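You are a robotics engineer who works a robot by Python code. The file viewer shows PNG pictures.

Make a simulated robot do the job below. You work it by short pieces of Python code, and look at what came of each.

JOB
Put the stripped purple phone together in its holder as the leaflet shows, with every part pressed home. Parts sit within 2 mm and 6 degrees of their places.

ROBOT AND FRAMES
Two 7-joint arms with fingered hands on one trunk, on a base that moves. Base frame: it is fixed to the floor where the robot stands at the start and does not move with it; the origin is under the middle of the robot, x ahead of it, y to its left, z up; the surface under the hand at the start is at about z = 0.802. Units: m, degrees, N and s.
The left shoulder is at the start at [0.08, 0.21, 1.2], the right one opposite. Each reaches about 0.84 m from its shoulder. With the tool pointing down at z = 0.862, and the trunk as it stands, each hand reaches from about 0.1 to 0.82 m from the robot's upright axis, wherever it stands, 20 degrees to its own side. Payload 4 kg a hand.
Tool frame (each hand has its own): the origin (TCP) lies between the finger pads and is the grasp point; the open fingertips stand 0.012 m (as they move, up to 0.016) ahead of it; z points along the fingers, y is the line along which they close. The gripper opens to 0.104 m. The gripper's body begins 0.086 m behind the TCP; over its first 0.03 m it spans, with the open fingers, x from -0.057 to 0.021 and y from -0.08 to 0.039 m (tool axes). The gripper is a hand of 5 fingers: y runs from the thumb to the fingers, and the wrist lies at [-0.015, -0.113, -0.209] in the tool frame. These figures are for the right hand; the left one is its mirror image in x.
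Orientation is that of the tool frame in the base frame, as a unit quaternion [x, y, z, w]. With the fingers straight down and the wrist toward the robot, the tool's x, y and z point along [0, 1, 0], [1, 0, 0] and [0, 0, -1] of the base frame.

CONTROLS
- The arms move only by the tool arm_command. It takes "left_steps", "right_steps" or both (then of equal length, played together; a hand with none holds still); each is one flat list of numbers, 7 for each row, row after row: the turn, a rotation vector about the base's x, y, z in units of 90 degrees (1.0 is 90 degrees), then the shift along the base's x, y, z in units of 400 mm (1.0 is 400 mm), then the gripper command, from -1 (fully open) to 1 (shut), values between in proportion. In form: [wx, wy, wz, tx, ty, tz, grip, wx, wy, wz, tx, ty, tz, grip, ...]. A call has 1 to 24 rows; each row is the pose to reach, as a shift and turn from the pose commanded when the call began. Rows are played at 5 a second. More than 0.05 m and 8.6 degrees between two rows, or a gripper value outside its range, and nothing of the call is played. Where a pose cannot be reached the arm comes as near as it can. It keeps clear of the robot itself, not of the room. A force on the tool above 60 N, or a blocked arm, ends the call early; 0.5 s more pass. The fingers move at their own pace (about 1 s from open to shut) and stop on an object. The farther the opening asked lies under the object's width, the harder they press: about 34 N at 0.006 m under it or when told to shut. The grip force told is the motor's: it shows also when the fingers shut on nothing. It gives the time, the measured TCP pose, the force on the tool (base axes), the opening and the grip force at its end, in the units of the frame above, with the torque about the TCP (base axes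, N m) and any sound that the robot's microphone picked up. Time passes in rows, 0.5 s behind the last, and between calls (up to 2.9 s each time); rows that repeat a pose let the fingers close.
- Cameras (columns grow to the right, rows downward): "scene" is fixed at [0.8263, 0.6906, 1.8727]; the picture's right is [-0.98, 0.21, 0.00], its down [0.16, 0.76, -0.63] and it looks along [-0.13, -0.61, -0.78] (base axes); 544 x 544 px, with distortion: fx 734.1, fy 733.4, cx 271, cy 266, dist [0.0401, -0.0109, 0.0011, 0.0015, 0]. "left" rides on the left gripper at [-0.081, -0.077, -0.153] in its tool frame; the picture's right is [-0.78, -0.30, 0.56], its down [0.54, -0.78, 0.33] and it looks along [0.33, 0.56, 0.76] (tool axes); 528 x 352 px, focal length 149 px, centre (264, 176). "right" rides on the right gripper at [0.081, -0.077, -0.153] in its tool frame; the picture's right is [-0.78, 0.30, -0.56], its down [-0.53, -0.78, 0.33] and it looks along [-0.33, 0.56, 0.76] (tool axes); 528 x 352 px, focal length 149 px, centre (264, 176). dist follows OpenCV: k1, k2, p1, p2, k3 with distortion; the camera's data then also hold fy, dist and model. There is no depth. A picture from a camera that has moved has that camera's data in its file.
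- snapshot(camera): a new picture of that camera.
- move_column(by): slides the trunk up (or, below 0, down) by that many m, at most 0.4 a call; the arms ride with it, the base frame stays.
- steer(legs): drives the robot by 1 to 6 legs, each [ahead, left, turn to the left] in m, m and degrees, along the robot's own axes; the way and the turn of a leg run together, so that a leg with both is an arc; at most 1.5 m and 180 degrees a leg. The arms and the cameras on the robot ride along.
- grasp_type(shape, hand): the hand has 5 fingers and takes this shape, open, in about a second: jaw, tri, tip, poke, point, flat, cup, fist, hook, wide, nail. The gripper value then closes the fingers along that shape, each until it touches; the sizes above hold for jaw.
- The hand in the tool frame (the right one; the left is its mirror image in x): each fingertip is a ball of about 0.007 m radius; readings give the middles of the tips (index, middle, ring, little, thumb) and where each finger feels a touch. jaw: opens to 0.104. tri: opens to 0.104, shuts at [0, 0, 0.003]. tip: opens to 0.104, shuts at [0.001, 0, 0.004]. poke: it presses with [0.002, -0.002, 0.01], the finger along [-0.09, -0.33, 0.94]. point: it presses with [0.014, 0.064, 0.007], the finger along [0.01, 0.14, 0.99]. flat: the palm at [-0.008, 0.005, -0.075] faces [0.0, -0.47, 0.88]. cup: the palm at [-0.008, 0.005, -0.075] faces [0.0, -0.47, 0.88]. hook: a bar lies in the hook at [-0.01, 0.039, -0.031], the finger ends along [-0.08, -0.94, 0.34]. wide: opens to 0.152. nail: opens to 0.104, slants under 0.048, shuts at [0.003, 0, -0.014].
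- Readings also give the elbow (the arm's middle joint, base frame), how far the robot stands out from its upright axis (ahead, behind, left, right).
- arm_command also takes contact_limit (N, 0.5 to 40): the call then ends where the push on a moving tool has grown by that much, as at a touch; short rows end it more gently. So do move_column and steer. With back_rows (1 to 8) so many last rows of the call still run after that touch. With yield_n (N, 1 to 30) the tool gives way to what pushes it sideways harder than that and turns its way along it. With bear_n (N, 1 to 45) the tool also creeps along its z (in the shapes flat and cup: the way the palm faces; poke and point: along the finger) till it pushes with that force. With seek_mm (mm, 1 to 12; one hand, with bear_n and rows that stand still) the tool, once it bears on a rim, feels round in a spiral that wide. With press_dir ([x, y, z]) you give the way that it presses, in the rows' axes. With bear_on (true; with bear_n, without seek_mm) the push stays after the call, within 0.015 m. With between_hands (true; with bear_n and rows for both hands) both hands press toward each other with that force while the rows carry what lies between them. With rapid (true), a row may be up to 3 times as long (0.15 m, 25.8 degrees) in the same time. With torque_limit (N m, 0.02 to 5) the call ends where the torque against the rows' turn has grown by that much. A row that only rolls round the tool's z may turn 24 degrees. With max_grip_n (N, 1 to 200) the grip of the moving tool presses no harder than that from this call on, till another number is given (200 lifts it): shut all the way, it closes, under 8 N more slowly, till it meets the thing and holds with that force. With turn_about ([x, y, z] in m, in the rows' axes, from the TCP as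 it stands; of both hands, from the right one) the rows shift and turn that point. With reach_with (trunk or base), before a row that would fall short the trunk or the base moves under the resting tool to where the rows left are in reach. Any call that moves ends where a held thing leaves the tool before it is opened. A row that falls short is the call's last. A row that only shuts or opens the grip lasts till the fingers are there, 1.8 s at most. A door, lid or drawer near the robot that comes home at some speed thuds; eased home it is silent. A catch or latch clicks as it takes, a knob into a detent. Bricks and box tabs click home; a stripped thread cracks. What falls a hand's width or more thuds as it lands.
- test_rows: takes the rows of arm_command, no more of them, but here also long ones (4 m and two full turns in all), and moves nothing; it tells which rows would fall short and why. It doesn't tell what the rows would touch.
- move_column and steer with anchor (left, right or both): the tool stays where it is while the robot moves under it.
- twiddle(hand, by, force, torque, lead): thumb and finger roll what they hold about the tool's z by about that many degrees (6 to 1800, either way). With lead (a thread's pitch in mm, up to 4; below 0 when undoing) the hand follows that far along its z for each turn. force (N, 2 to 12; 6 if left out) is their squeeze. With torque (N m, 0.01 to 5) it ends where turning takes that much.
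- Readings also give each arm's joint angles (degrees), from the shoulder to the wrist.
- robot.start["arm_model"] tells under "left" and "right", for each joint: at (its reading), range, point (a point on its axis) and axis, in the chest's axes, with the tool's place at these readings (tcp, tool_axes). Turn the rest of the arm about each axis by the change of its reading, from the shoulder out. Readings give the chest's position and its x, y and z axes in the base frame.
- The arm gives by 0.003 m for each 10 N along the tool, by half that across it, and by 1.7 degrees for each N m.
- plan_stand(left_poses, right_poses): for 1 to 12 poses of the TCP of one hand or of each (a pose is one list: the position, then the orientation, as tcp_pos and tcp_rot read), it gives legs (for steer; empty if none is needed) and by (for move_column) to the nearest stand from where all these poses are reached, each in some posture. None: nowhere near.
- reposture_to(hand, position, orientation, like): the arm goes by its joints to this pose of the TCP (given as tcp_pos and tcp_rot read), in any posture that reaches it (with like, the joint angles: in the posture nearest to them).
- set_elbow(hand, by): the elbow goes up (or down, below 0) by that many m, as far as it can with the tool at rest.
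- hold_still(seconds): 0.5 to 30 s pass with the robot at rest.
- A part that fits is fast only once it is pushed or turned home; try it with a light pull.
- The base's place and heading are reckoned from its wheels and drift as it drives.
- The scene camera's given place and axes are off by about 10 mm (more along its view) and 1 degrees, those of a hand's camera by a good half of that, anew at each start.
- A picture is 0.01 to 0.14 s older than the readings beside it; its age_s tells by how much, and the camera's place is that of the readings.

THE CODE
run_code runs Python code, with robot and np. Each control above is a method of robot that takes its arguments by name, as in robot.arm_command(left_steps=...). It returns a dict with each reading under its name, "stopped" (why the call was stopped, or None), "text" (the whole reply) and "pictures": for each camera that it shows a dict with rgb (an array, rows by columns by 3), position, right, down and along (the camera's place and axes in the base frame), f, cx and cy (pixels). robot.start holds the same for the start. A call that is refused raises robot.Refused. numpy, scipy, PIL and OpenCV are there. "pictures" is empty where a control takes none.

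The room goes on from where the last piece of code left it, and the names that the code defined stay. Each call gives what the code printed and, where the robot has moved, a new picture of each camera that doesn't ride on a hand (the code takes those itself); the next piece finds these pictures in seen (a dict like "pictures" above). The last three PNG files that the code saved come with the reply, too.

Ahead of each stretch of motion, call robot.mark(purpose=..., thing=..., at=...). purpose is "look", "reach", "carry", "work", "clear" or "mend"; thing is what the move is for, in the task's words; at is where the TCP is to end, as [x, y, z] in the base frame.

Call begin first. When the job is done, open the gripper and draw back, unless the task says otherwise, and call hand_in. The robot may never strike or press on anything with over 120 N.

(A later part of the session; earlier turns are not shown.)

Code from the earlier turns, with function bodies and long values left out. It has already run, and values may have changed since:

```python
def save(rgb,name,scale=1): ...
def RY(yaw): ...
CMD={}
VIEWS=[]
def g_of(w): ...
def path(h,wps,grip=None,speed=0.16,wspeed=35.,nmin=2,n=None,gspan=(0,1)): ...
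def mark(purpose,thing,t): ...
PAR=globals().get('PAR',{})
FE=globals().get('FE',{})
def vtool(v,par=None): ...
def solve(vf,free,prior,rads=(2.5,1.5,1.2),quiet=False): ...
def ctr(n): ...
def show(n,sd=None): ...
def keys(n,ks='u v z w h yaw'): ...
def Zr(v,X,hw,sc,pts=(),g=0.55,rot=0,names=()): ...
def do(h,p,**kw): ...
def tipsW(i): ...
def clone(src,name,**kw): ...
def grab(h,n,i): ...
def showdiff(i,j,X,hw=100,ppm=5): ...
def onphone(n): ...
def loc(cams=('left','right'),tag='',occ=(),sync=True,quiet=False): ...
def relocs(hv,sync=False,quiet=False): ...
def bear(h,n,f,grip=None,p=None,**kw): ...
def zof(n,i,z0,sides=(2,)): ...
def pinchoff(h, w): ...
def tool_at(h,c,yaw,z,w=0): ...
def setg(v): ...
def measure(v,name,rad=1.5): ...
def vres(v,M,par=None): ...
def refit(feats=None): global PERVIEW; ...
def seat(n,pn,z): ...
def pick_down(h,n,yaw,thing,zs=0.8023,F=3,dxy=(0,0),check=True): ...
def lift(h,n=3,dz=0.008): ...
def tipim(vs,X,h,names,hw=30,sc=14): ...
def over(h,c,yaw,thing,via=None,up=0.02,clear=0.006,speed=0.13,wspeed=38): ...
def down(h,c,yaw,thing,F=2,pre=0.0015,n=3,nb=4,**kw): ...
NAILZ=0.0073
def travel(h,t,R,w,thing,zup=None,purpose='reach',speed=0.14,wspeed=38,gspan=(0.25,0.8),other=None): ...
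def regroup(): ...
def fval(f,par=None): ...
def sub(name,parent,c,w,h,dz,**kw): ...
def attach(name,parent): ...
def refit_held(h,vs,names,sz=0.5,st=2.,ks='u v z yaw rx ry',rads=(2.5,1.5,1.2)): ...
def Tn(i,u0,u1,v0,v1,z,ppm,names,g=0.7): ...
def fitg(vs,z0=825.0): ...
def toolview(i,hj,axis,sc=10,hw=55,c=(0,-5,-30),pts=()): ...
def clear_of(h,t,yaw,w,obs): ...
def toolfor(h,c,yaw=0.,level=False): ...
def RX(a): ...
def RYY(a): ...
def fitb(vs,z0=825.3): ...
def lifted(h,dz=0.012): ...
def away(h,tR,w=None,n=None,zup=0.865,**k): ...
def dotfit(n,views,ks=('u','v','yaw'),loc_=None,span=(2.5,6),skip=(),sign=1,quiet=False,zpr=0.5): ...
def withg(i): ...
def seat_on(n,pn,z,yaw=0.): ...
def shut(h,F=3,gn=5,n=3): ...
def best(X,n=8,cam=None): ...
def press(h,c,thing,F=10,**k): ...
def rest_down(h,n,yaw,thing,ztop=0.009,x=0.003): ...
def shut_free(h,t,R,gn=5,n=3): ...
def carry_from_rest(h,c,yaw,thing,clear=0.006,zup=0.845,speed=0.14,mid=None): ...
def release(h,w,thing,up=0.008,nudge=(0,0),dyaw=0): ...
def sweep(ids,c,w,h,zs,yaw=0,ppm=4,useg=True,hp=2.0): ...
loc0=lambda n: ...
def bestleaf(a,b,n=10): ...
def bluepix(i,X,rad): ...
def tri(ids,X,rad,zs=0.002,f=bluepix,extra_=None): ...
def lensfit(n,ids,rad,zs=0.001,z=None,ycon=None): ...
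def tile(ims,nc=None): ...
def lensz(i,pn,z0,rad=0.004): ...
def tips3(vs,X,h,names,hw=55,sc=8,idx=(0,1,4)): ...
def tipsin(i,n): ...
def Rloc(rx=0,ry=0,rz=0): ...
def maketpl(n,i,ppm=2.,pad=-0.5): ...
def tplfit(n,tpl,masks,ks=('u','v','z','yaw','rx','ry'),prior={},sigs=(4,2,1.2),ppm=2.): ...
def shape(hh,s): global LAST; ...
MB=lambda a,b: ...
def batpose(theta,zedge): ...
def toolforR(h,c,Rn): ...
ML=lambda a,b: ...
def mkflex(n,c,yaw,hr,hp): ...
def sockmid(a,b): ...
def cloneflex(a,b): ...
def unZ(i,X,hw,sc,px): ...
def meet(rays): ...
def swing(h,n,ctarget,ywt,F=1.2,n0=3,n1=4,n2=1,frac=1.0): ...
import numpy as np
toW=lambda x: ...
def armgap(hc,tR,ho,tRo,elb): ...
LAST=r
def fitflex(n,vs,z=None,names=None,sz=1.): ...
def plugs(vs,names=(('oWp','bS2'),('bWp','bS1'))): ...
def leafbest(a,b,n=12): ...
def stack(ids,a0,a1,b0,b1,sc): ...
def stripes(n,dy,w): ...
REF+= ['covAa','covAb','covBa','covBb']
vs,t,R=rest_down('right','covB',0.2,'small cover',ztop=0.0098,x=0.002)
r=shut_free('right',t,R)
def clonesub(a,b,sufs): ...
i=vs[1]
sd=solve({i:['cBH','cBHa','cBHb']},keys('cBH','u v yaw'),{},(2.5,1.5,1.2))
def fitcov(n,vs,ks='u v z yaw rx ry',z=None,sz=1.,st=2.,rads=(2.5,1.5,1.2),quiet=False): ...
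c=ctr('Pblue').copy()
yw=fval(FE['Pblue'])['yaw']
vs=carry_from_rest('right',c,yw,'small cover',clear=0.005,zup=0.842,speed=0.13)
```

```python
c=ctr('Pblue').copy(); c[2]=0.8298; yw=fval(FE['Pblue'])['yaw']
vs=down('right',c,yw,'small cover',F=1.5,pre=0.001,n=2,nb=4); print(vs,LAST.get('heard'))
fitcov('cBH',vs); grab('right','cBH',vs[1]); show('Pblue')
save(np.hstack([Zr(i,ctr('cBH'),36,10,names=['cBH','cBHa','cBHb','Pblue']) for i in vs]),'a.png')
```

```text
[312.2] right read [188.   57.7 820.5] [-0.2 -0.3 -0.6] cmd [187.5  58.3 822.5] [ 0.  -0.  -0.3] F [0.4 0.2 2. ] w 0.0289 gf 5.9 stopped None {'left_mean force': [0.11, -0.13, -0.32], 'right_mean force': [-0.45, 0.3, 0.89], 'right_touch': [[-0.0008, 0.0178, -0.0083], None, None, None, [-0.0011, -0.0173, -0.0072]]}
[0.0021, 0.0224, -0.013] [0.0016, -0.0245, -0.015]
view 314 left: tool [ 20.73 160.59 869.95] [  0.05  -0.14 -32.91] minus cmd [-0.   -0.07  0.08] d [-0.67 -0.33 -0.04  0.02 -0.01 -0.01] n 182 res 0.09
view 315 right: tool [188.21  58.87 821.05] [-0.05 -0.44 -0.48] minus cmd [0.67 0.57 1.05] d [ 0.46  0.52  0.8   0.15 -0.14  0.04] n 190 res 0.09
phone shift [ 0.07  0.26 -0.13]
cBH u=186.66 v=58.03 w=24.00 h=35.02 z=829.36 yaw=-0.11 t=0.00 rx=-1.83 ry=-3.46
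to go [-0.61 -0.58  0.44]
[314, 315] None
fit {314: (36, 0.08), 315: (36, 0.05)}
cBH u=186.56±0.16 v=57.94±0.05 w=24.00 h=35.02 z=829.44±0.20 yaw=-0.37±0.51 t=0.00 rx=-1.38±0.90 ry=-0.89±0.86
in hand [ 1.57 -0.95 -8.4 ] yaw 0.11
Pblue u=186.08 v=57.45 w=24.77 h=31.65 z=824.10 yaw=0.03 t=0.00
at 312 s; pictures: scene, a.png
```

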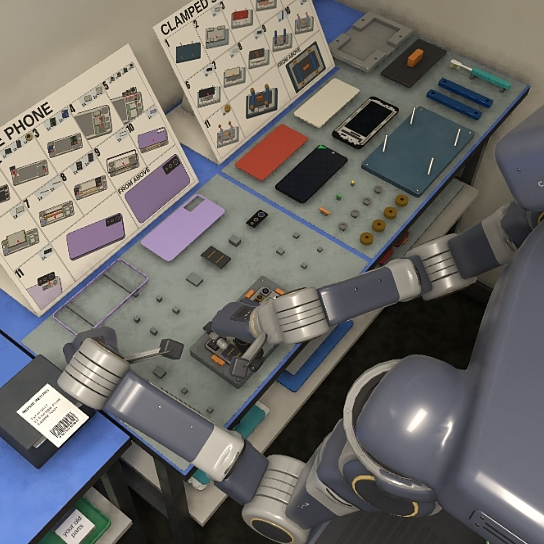

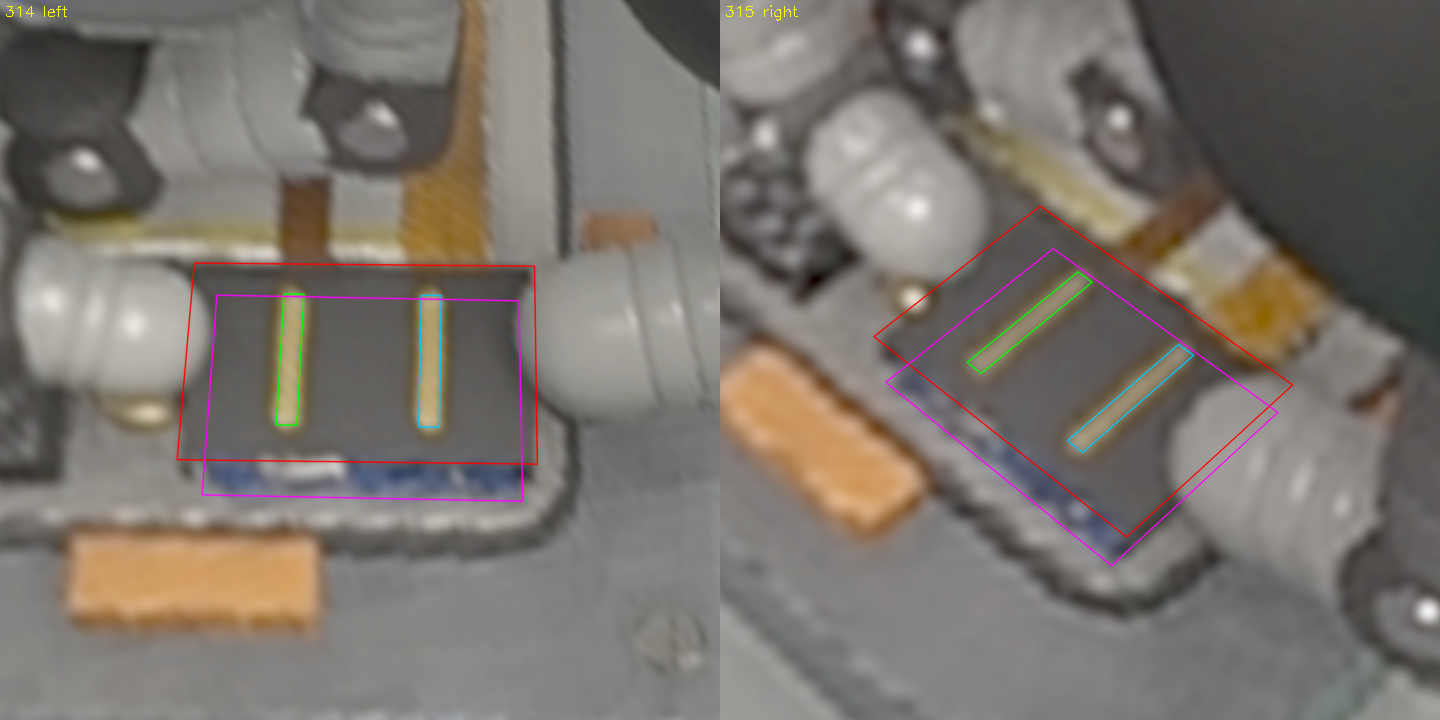

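```python
d=(ctr('Pblue')-ctr('cBH'))*1000
vs=release('right',0.038,'small cover',up=0.008,nudge=(d[0],d[1])); print(vs,LAST.get('heard'))
PAR['cBH.u']+=d[0]; PAR['cBH.v']+=d[1]
fitcov('cBH',vs); show('Pblue')
save(np.hstack([Zr(i,ctr('cBH'),36,10,names=['cBH','cBHa','cBHb','Pblue']) for i in vs]),'a.png')
```

```text
[314.9] right read [186.   57.1 828.3] [-0.2 -0.3 -0.6] cmd [187.7  58.4 828. ] [-0.1 -0.4 -0.5] F [0.3 0.4 1.2] w 0.0379 gf 0.1 stopped None {'right_touch': [[0.0037, 0.0322, -0.0074], None, None, None, None]}
view 316 left: tool [ 20.78 160.68 869.94] [ 3.000e-02 -1.500e-01 -3.292e+01] minus cmd [0.05 0.02 0.07] d [-0.69 -0.32 -0.11  0.01 -0.01 -0.02] n 190 res 0.09
view 317 right: tool [187.18  58.31 827.59] [-0.04 -0.41 -0.51] minus cmd [-0.54 -0.07 -0.41] d [ 0.29  0.26 -0.35  0.14 -0.12 -0.03] n 176 res 0.08
phone shift [ 0.09  0.22 -0.15]
[316, 317] None
fit {316: (36, 0.06), 317: (36, 0.04)}
cBH u=186.39±0.17 v=57.22±0.05 w=24.00 h=35.02 z=829.72±0.21 yaw=-0.14±0.51 t=0.00 rx=-0.05±0.93 ry=0.56±0.84
Pblue u=186.10 v=57.44 w=24.77 h=31.65 z=824.10 yaw=0.01 t=0.00
at 315 s; pictures: scene, a.png
```

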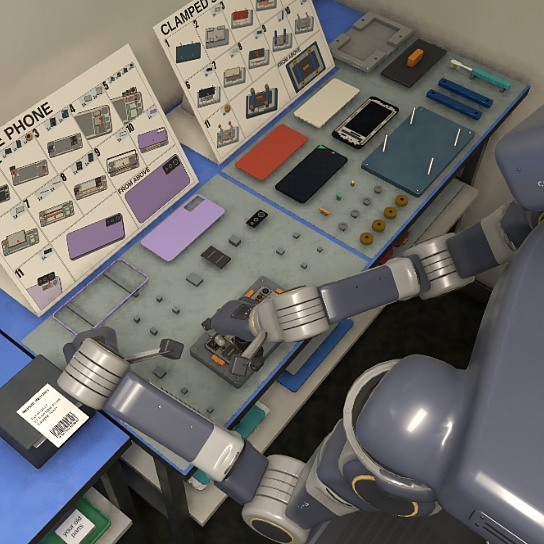

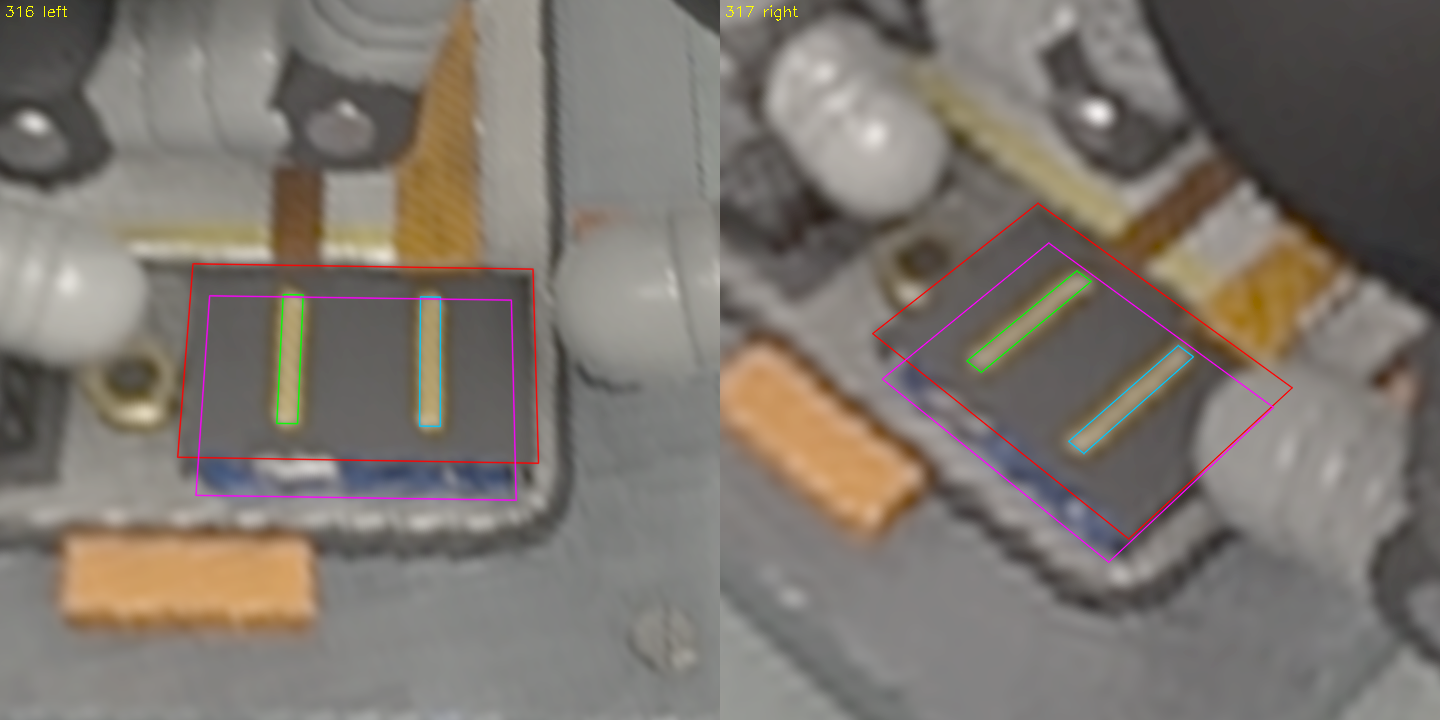

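```python
X=ctr('Pspk')+[0,-0.004,0.003]
save(np.vstack([np.hstack([Zr(i,X,30,8,names=['Pspk']) for i in (312,314,316)]),np.hstack([Zr(i,X,30,8,names=['Pspk']) for i in (313,315,317)])]),'a.png')
print(LAST['text'])
```

```text
time: 314.9
left_tcp_pos: [0.9296, 0.109, 0.87]
left_tcp_rot: [0.997, 0.071, -0.001, 0.0]
left_wrist_force: [0.0, -0.4, 0.4]
left_moment: [0.02, -0.01, 0.03]
left_gripper_width: 0.0003
left_gripper_force: 4.8
left_shape: nail
left_fingertips: [[-0.0039, 0.0027, -0.0139], [0.0088, -0.003, -0.0568], [0.0248, -0.0049, -0.0638], [0.0368, -0.0063, -0.0688], [-0.0028, -0.0071, -0.015]]
left_joint angles: [12.7, 26.9, 2.8, 91.0, 25.5, -91.0, -41.6]
left_elbow: [0.7107, 0.3663, 0.9227]
right_tcp_pos: [0.7373, 0.0796, 0.8283]
right_tcp_rot: [0.938, 0.345, -0.003, -0.001]
right_wrist_force: [0.0, -0.5, 1.2]
right_moment: [-0.03, -0.04, -0.01]
right_gripper_width: 0.0379
right_gripper_force: 0.1
right_shape: nail
right_fingertips: [[0.0008, 0.027, -0.0132], [-0.0085, -0.0039, -0.051], [-0.0245, -0.0072, -0.0586], [-0.0364, -0.0064, -0.0648], [0.0016, -0.0273, -0.0147]]
right_touch: [[0.0037, 0.0322, -0.0074], -, -, -, -]
right_joint angles: [-2.7, 31.6, -63.5, 92.6, -5.7, -92.1, 65.7]
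right_elbow: [0.3926, 0.0401, 0.9403]
right joints allow a turn about the tool's z of: [50.0, -220.0]
trunk travel left (down, up): [-0.575, 0.265]
robot x, y, heading: [0.4027, 0.3617, -49.1]
stands out: [0.584, 0.27, 0.358, 0.282]
chest position: [0.4103, 0.3608, 1.1991]
chest axes: [[0.6535, -0.7569, -0.0023], [0.7569, 0.6535, -0.0006], [0.002, -0.0013, 1.0]]
at 315 s; pictures: a.png
```

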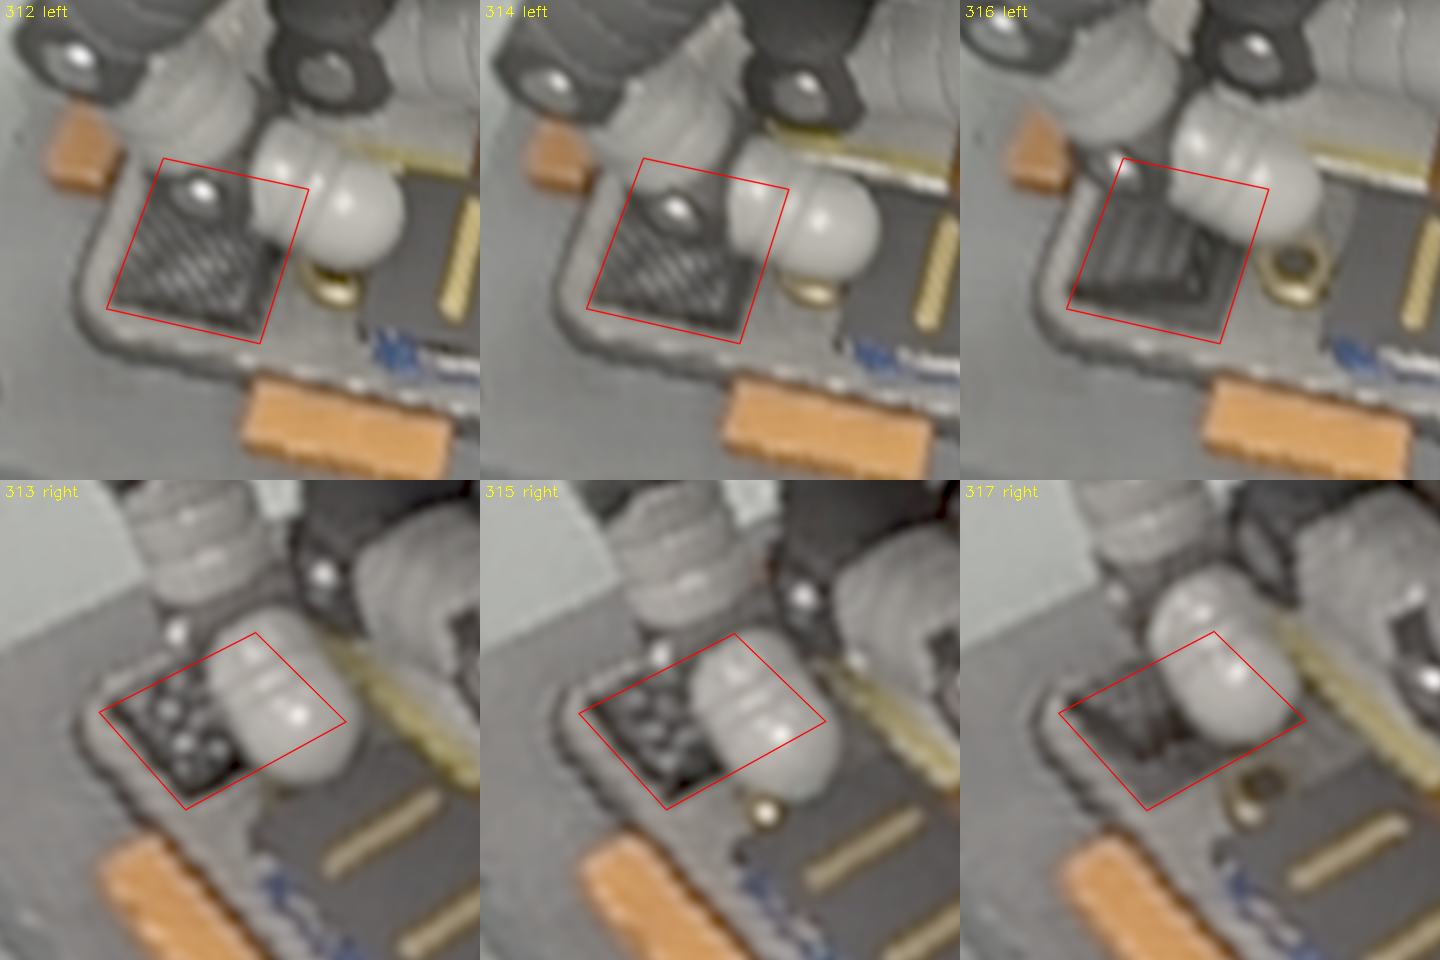

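```python
t0,R0=CMD['right']; mark('mend','loudspeaker',t0)
r=do('right',[(t0+[0,-0.0005,-0.0005],R0,g_of(0.033)),(t0+[0,-0.001,-0.001],R0,g_of(0.028)),(t0+[0,-0.001,-0.001],R0,g_of(0.020)),(t0+[0,-0.001,-0.001],R0,g_of(0.008))])
vs=loc(tag='spk_back'); print(vs,r.get('right_touch'),r.get('heard'))
print([n for n in FE if 'spk' in n.lower()])
save(np.hstack([Zr(i,X,30,12,names=['Pspk']) for i in vs]),'a.png')
```

```text
[317.8] right read [187.9  57.1 825.8] [-0.2 -0.3 -0.6] cmd [187.2  57.3 826.6] [-0.  -0.4 -0.5] F [ 0.3  1.2 -0.2] w 0.0088 gf 0.0 stopped None {'left_mean force': [-0.19, 0.14, -0.11], 'right_mean force': [-0.33, 0.27, 0.12]}
view 318 left: tool [ 20.7  160.64 869.97] [  0.05  -0.14 -32.91] minus cmd [-0.07 -0.04  0.04] d [-0.72 -0.38 -0.02  0.03 -0.01 -0.02] n 180 res 0.08
view 319 right: tool [187.26  57.45 825.91] [-0.05 -0.39 -0.5 ] minus cmd [ 0.08  0.14 -0.68] d [-0.54 -0.15 -0.2   0.12 -0.13  0.04] n 187 res 0.08
phone shift [ 0.03  0.2  -0.2 ]
[318, 319] None None
['Pspk', 'spk', 'spkH']
at 318 s; pictures: scene, a.png
```

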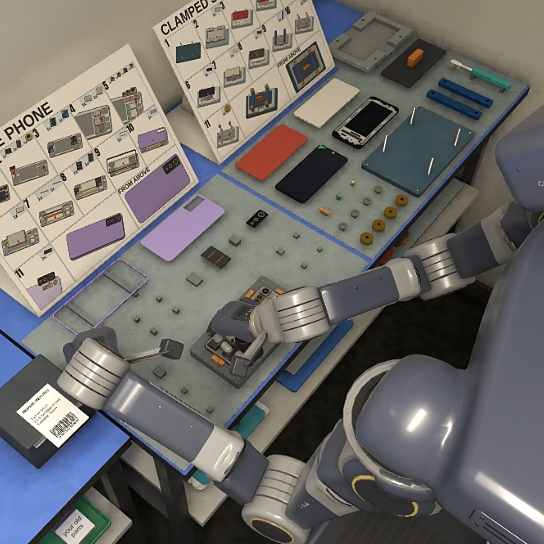

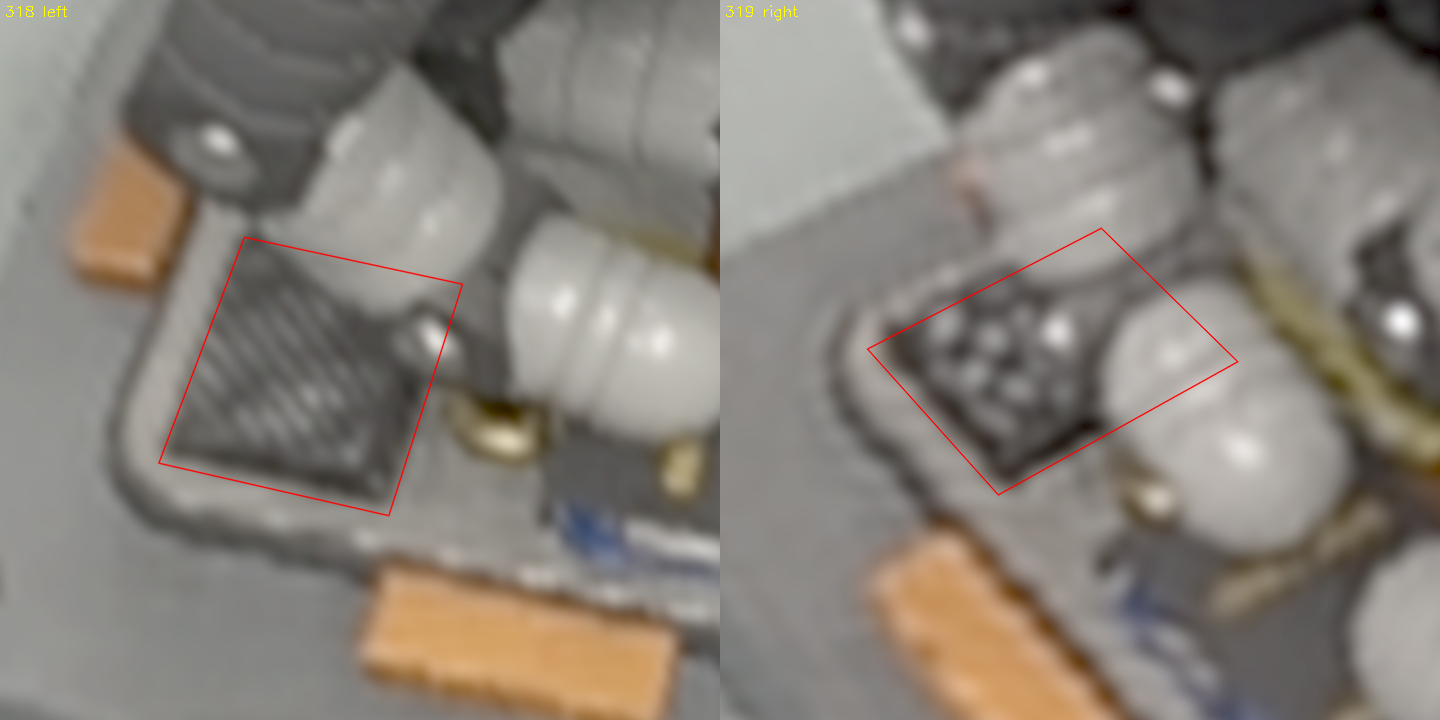

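```python
fitcov('cBH',vs,'u v z yaw')
c=ctr('cBH').copy(); c[2]=0.8297
r=press('right',c,'small cover',F=12,oy=0.002); print(r.get('heard'),r.get('right_touch'))
vs=loc(tag='covB_pressed',sync=False); print(vs)
CMD['right']=(np.r_[vtool(VIEWS[vs[1]])[0][:2],CMD['right'][0][2]],vtool(VIEWS[vs[1]])[1])
save(np.hstack([Zr(i,ctr('cBH')+[0,0.015,0],40,9,names=['cBH','cBHa','cBHb','spkH']) for i in vs]),'a.png')
```

```text
fit {318: (17, 0.08), 319: (20, 0.07)}
cBH u=186.43±0.22 v=57.24±0.09 w=24.00 h=35.02 z=829.53±0.29 yaw=0.23±0.79 t=0.00 rx=-0.05 ry=0.56
[318.9] right read [190.3  53.9 824.8] [-0.2 -0.3 -0.6] cmd [189.9  55.2 825.4] [-0.  -0.4 -0.5] F [-0.7 -0.3 -0.2] w 0.0 gf 4.5 stopped None {}
[320.4] right read [189.5  56.4 819.8] [ 0.4  0.1 -0.5] cmd [189.9  55.2 825.4] [-0.  -0.4 -0.5] F [ 1.1  0.9 12. ] w 0.0 gf 4.2 stopped None {'left_mean force': [-0.22, 0.13, -0.25], 'right_mean force': [-0.01, -0.94, 8.87], 'right_touch': [[0.0052, 0.0034, -0.0098], None, None, None, None], 'heard': 'snap'}
snap [[0.0052, 0.0034, -0.0098], None, None, None, None]
view 320 left: tool [ 20.94 160.24 869.98] [  0.08  -0.13 -32.9 ] minus cmd [ 0.23 -0.4   0.01] d [-0.74 -0.44 -0.13  0.04 -0.02 -0.01] n 183 res 0.08
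view 321 right: tool [189.94  56.95 820.57] [ 0.51 -0.06 -0.55] minus cmd [0.03 1.74 6.27] d [ 0.23  0.15  0.49  0.18 -0.17 -0.09] n 185 res 0.08
phone shift [-0.08  0.09 -0.15]
[320, 321]
at 320 s; pictures: scene, a.png
```

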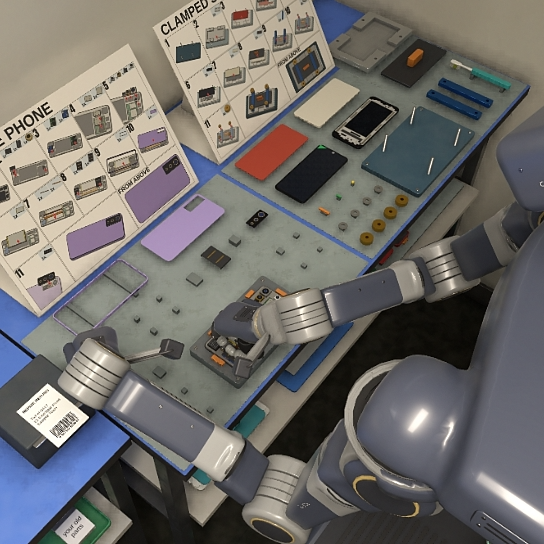

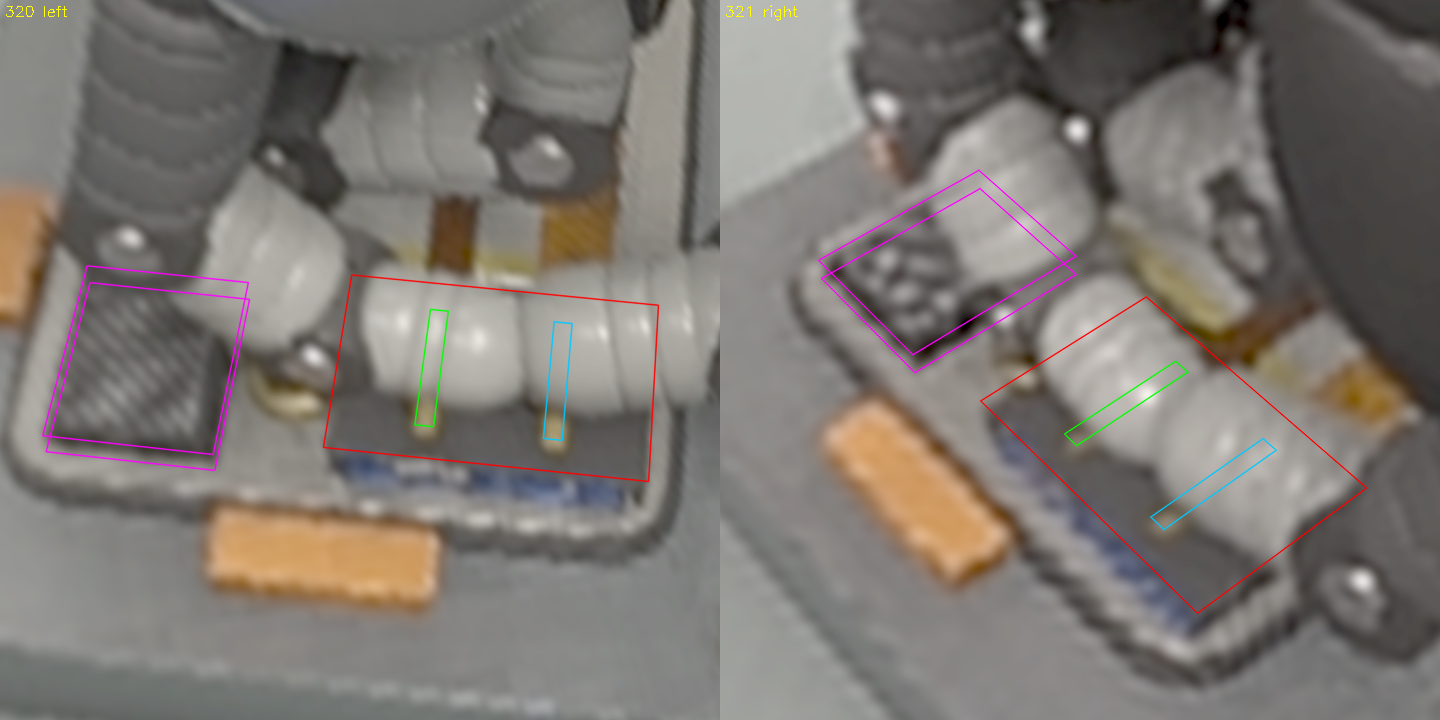

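```python
save(np.hstack([Tn(i,0.168,0.200,0.082,0.112,0.8274,14,['Pspk']) for i in (305,310,320)]),'a.png')
show('spkH'); print(FE['spkH'])
```

```text
spkH u=185.83 v=96.32 w=24.00 h=19.00 z=826.70 yaw=-0.07 t=3.20
{'name': 'spkH', 'pol': -1, 'ch': 'Y', 'r': 0.0, 'kind': 'rect', 'sides': (0, 1, 2, 3), 'thr': 15, 'step': 3, 'wt': 1.0, 'mode': 'sil', 'k': {'u': 'spkH.u', 'v': 'spkH.v', 'w': 'spkH.w', 'h': 'spkH.h', 'z': 'spkH.z', 'yaw': 'spkH.yaw', 't': 'spkH.t', 'rx': 'spkH.rx', 'ry': 'spkH.ry', 'gu': 'g.u', 'gv': 'g.v', 'gyaw': 'g.yaw', 'gz': 'g.z'}}
at 320 s; pictures: a.png
```

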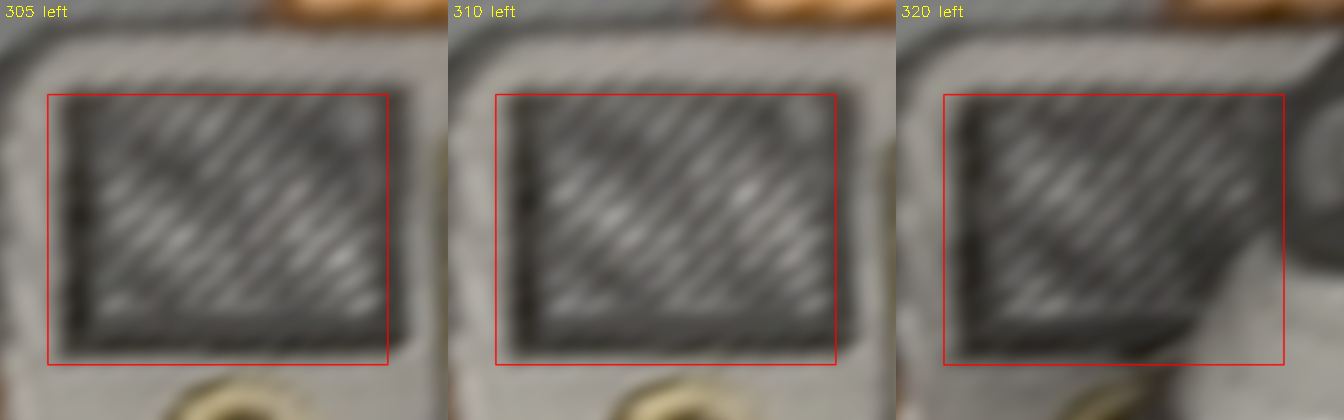

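```python
seat_on('cBH','Pblue',828.6)
c=ctr('Pspk').copy(); c[2]=0.8274; R=RY(0); t=c-R@np.array([0.004,0.002,0])-[0,0,NAILZ-0.0025]
mark('mend','loudspeaker',t-[0,0,0.0025]); t0,R0=CMD['right']
p=path('right',[(np.r_[t0[:2],0.8245],R),(np.r_[t0[:2]*.5+t[:2]*.5,0.828],R),(t+[0,0,0.003],R),(t,R)],n=7)
do('right',p); r=bear('right',5,8); print(r.get('heard'),r.get('right_touch'))
vs=loc(tag='spk_pressed',sync=False); print(vs)
CMD['right']=(np.r_[vtool(VIEWS[vs[1]])[0][:2],CMD['right'][0][2]],vtool(VIEWS[vs[1]])[1])
t,R=tool_at('right',ctr('covA'),0.17,0.8136-0.0098+0.012)
t0,R0=CMD['right']; mark('reach','large cover',t)
p=path('right',[(np.r_[t0[:2],0.828],R0),(np.r_[t0[:2]*.93+t[:2]*.07,0.841],R0),(np.r_[t0[:2]*.5+t[:2]*.5,0.846],R),(np.r_[t0[:2]*.06+t[:2]*.94,0.830],R),(t,R)],g_of(0.0478),gspan=(0.3,0.8),speed=0.13)
r=do('right',p)
vs=loc(tag='covA_over'); print(vs, r['right_fingertips'][0],r['right_fingertips'][4])
save(np.hstack([Zr(vs[1],ctr('covA'),45,8,names=['covA','covAa']),Zr(vs[0],ctr('cBH')+[0,0.015,0],45,8,names=['cBH','cBHa','cBHb','spkH'])]),'a.png')
```

```text
[322.1] right read [188.9  93.1 822.3] [-0.8 -0.1  0.3] cmd [189.8  94.3 822.6] [-0.  0.  0.] F [-0.5 -0.2  1. ] w 0.0 gf 5.5 stopped None {}
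[323.3] right read [190.3  91.6 819.2] [-0.4  0.3  0.4] cmd [189.8  94.3 822.6] [-0.  0.  0.] F [ 0.2 -1.6  7.9] w 0.0 gf 5.2 stopped None {'left_mean force': [-0.15, 0.07, 0.2], 'right_mean force': [-1.0, 0.13, 5.53], 'right_touch': [[0.0049, 0.0018, -0.01], None, None, None, None]}
None [[0.0049, 0.0018, -0.01], None, None, None, None]
view 322 left: tool [ 21.01 160.24 870.09] [  0.06  -0.12 -32.92] minus cmd [ 0.31 -0.4   0.12] d [-0.61 -0.36 -0.07  0.03  0.   -0.01] n 151 res 0.09
view 323 right: tool [189.64  93.35 819.71] [-0.16  0.04  0.34] minus cmd [-0.19 -0.97  3.96] d [-0.23  0.37  0.43  0.17 -0.2  -0.02] n 229 res 0.08
phone shift [-0.33 -0.14 -0.02]
[322, 323]
[325.9] right read [337.4 224.6 815.8] [-0.7 -0.1  0.2] cmd [335.8 224.7 815.8] [ 0.  -0.   0.2] F [-0.9 -0.4 -0.3] w 0.0479 gf 0.1 stopped None {}
view 324 left: tool [ 20.88 160.66 869.76] [ 3.000e-02 -1.900e-01 -3.292e+01] minus cmd [ 0.17  0.02 -0.21] d [-0.91 -0.35 -0.33 -0.   -0.06 -0.02] n 258 res 0.09
view 325 right: tool [336.78 224.14 815.41] [-0.76 -0.02  0.23] minus cmd [ 0.96 -0.52 -0.39] d [ 0.16 -1.11 -0.37 -0.09  0.03  0.  ] n 173 res 0.06
phone shift [-0.32 -0.    0.05]
[324, 325] [0.0009, 0.0311, -0.0143] [0.0008, -0.0313, -0.0143]
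at 326 s; pictures: scene, a.png
```

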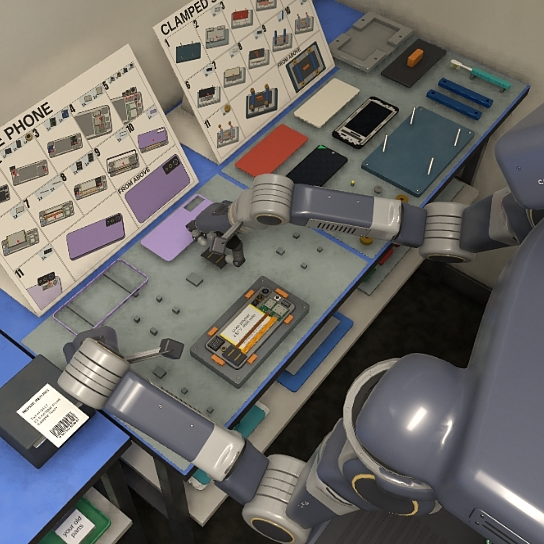

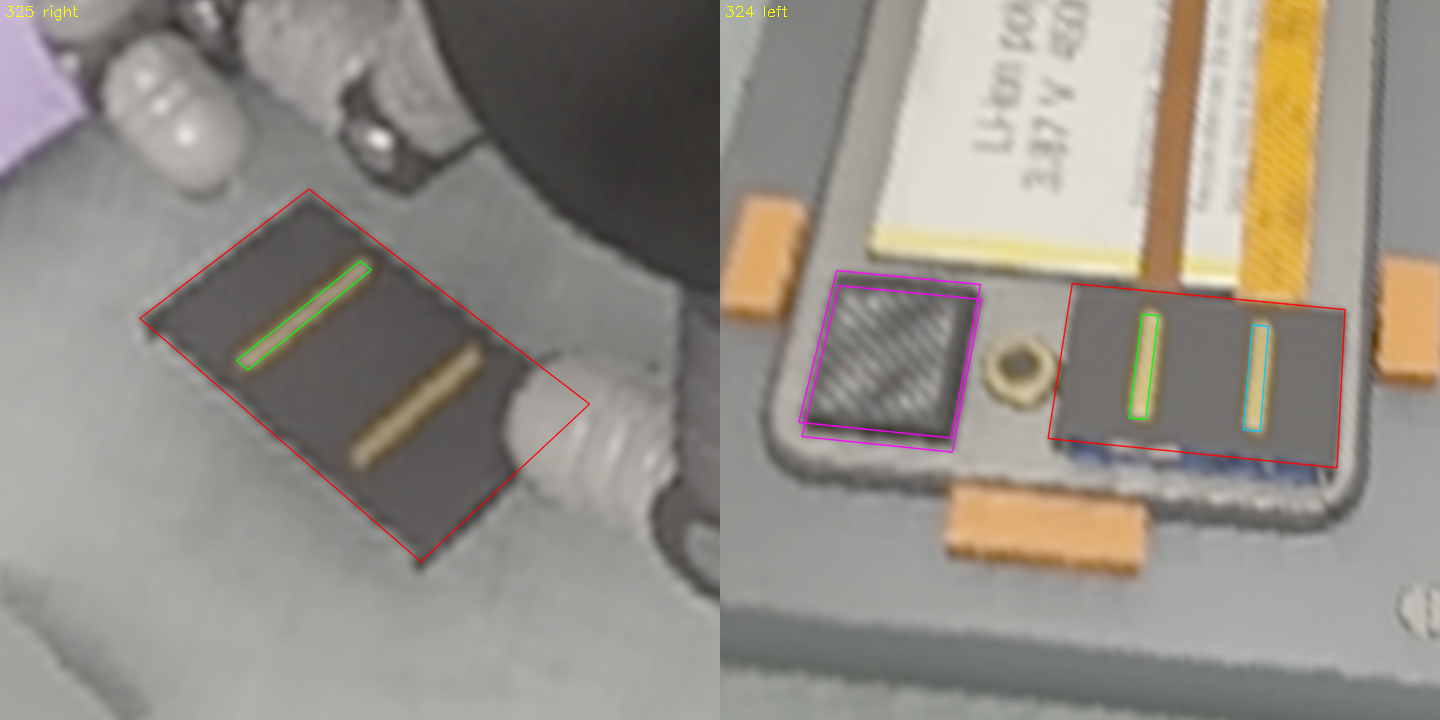

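```python
c=ctr('covA'); R=RY(0.17); t=c-R@np.array([0.001,0.0,0]); t[2]=0.8145
r=do('right',[(t,R,g_of(0.052))]*2)
print(r['right_fingertips'][0],r['right_fingertips'][4])
vs=loc(cams=('right',),tag='covA_over2'); print(tipsW(vs[0])[[0,4]]*1000)
save(Zr(vs[0],ctr('covA'),45,8,names=['covA','covAa']),'a.png')
```

```text
[326.7] right read [332.7 223.2 815.3] [0.1 0.1 0. ] cmd [334.6 223.9 814.5] [0.  0.  0.2] F [ 0.2 -0.4  0.7] w 0.0524 gf 0.0 stopped None {}
[-0.0001, 0.0329, -0.0116] [0.0009, -0.0336, -0.0122]
view 326 right: tool [333.46 223.4  815.11] [ 0.07  0.13 -0.08] minus cmd [-1.17 -0.46  0.61] d [ 0.22 -0.4  -0.7  -0.05 -0.01 -0.05] n 173 res 0.06
phone shift [-0.29 -0.    0.09]
[[333.62543251 256.2883844  826.75378052]
 [332.53868184 189.78909259 827.27642905]]
at 327 s; pictures: scene, a.png
```

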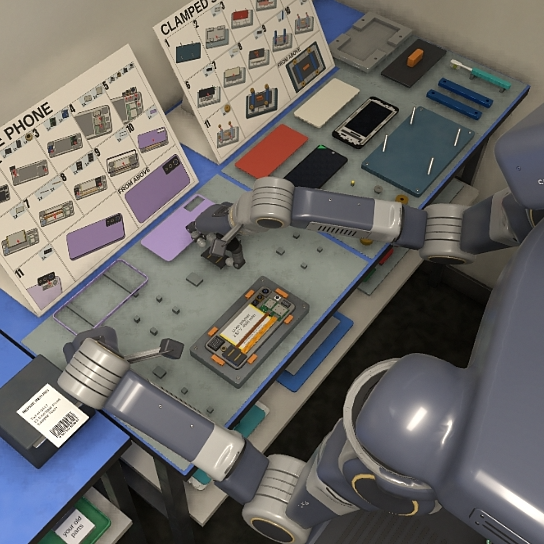

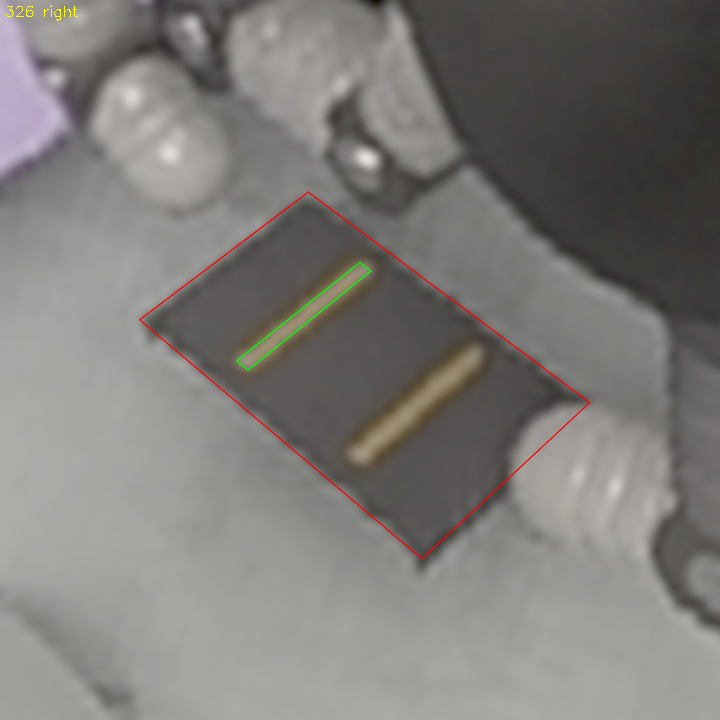

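```python
c=ctr('covA'); R=RY(0.17); t=c-R@np.array([0.001,-0.0003,0]); t[2]=c[2]-0.0100
mark('reach','large cover',t)
p=path('right',[(t,R)],n=3); r=do('right',p+[p[-1]])
vs=loc(tag='covA_down'); i=vs[1]; t1,R1=vtool(VIEWS[i]); print('part in tool frame',((ctr('covA')-t1)@R1*1000).round(1),r.get('right_touch'))
for n in ('covA','covAa','covAb'): REF.remove(n)
r=shut_free('right',t,R); print(r.get('right_touch'))
clonesub('covA','cAH','ab')
vs=loc(tag='covA_shut',sync=False); i=vs[1]; print(vs)
fitcov('cAH',vs,'u v z yaw rx ry',sz=0.5); grab('right','cAH',i)
save(np.hstack([Zr(i,ctr('cAH'),45,8,names=['cAH','cAHa','cAHb']) for i in vs]),'a.png')
```

```text
[327.5] right read [334.8 222.9 804.3] [0.1 0.1 0. ] cmd [334.6 224.2 803.6] [0.  0.  0.2] F [ 0.1 -0.1 -0.4] w 0.0524 gf 0.1 stopped None {}
view 327 left: tool [ 20.84 160.73 869.94] [  0.04  -0.17 -32.92] minus cmd [-0.04  0.07  0.19] d [-0.86 -0.3  -0.27 -0.04 -0.09 -0.02] n 261 res 0.1
view 328 right: tool [334.71 224.11 803.38] [ 0.03  0.14 -0.11] minus cmd [ 0.08 -0.05 -0.24] d [ 0.06  0.7  -0.28 -0.06  0.03 -0.1 ] n 151 res 0.07
phone shift [-0.32  0.01  0.07]
part in tool frame [  1.1  -0.3 -10.2] None
[328.6] right read [335.3 224.5 803.5] [ 0.4 -0.3  0.4] cmd [334.6 224.2 803.6] [0.  0.  0.2] F [-0.3 -0.   0.8] w 0.0435 gf 5.2 stopped None {'left_mean force': [0.11, -0.21, 0.23], 'right_mean force': [-0.1, 0.2, 0.77], 'right_touch': [[-0.003, 0.0246, -0.0082], None, None, None, [0.0015, -0.0241, -0.0147]]}
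[0.0008, 0.0297, -0.013] [0.0018, -0.0297, -0.0145]
[[-0.003, 0.0246, -0.0082], None, None, None, [0.0015, -0.0241, -0.0147]]
view 329 left: tool [ 20.82 160.71 869.67] [ 2.000e-02 -2.000e-01 -3.291e+01] minus cmd [-0.02 -0.02 -0.28] d [-0.96 -0.37 -0.32 -0.01 -0.06 -0.01] n 195 res 0.09
view 330 right: tool [335.03 224.05 803.65] [ 0.32 -0.28  0.35] minus cmd [ 0.41 -0.11  0.04] d [-0.05 -0.38  0.41 -0.03  0.03 -0.06] n 89 res 0.07
phone shift [-0.34  0.03  0.06]
[329, 330]
fit {329: (47, 0.2), 330: (48, 0.08)}
cAH u=333.98±0.29 v=224.80±0.22 w=30.16 h=49.14 z=814.25±0.34 yaw=1.45±0.74 t=0.00 rx=-5.54±0.59 ry=-0.66±0.96
in hand [  1.     0.82 -10.6 ] yaw 1.09
at 329 s; pictures: scene, a.png
```

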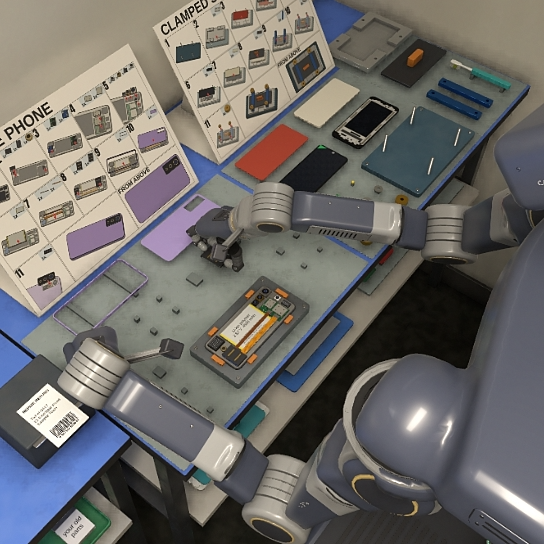

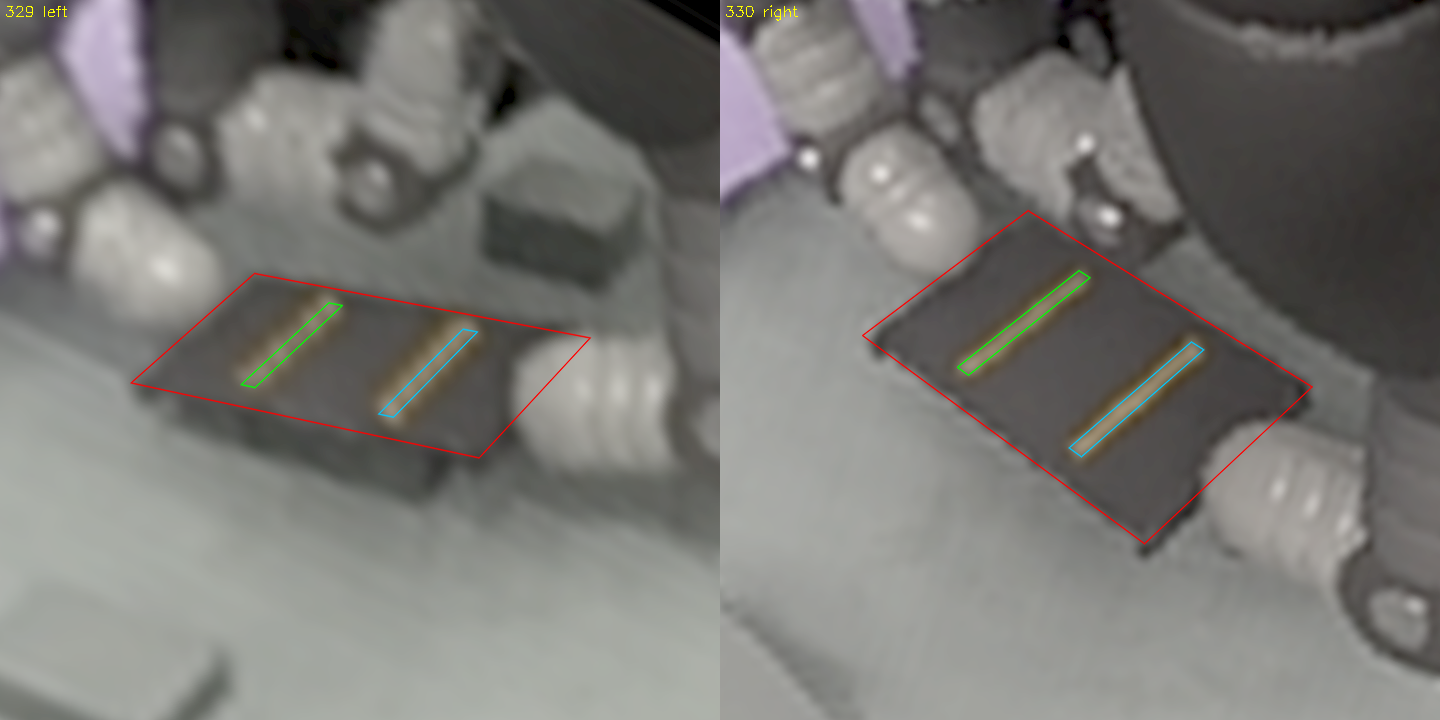

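```python
t0,R0=CMD['right']; mark('mend','large cover',t0+[0,0,0.0012])
r=do('right',[(t0,R0,g_of(0.051))]*2); print(r.get('right_touch'))
vs=loc(tag='covA_open'); i=vs[1]
for k,val in dict(z=813.62,rx=0.,ry=0.,v=223.5).items(): PAR['cAH.'+k]=val
fitcov('cAH',[i],'u v yaw')
t1,R1=vtool(VIEWS[i]); print('part in tool frame',((ctr('cAH')-t1)@R1*1000).round(1))
save(np.hstack([Zr(i,ctr('cAH'),45,8,names=['cAH','cAHa','cAHb']) for i in vs]),'a.png')
```

```text
[329.9] right read [335.2 224.5 803.5] [ 0.4 -0.3  0.4] cmd [334.6 224.2 803.6] [0.  0.  0.2] F [ 0.4 -0.1  0.6] w 0.0506 gf 0.1 stopped None {'left_mean force': [-0.19, 0.06, 0.17], 'right_mean force': [-0.17, -0.29, -0.01]}
None
view 331 left: tool [ 20.83 160.64 869.79] [  0.05  -0.19 -32.91] minus cmd [-0.01 -0.09 -0.15] d [-0.92 -0.4  -0.3   0.02 -0.06 -0.01] n 190 res 0.09
view 332 right: tool [334.9  223.97 803.67] [ 0.33 -0.28  0.36] minus cmd [ 0.27 -0.19  0.05] d [-0.1  -0.38  0.44 -0.01  0.02 -0.06] n 86 res 0.06
phone shift [-0.34  0.02  0.05]
fit {332: (48, 0.04)}
cAH u=333.41±0.18 v=224.93±0.08 w=30.16 h=49.14 z=813.62 yaw=0.35±0.62 t=0.00
part in tool frame [  1.4   1.  -10. ]
at 330 s; pictures: scene, a.png
```

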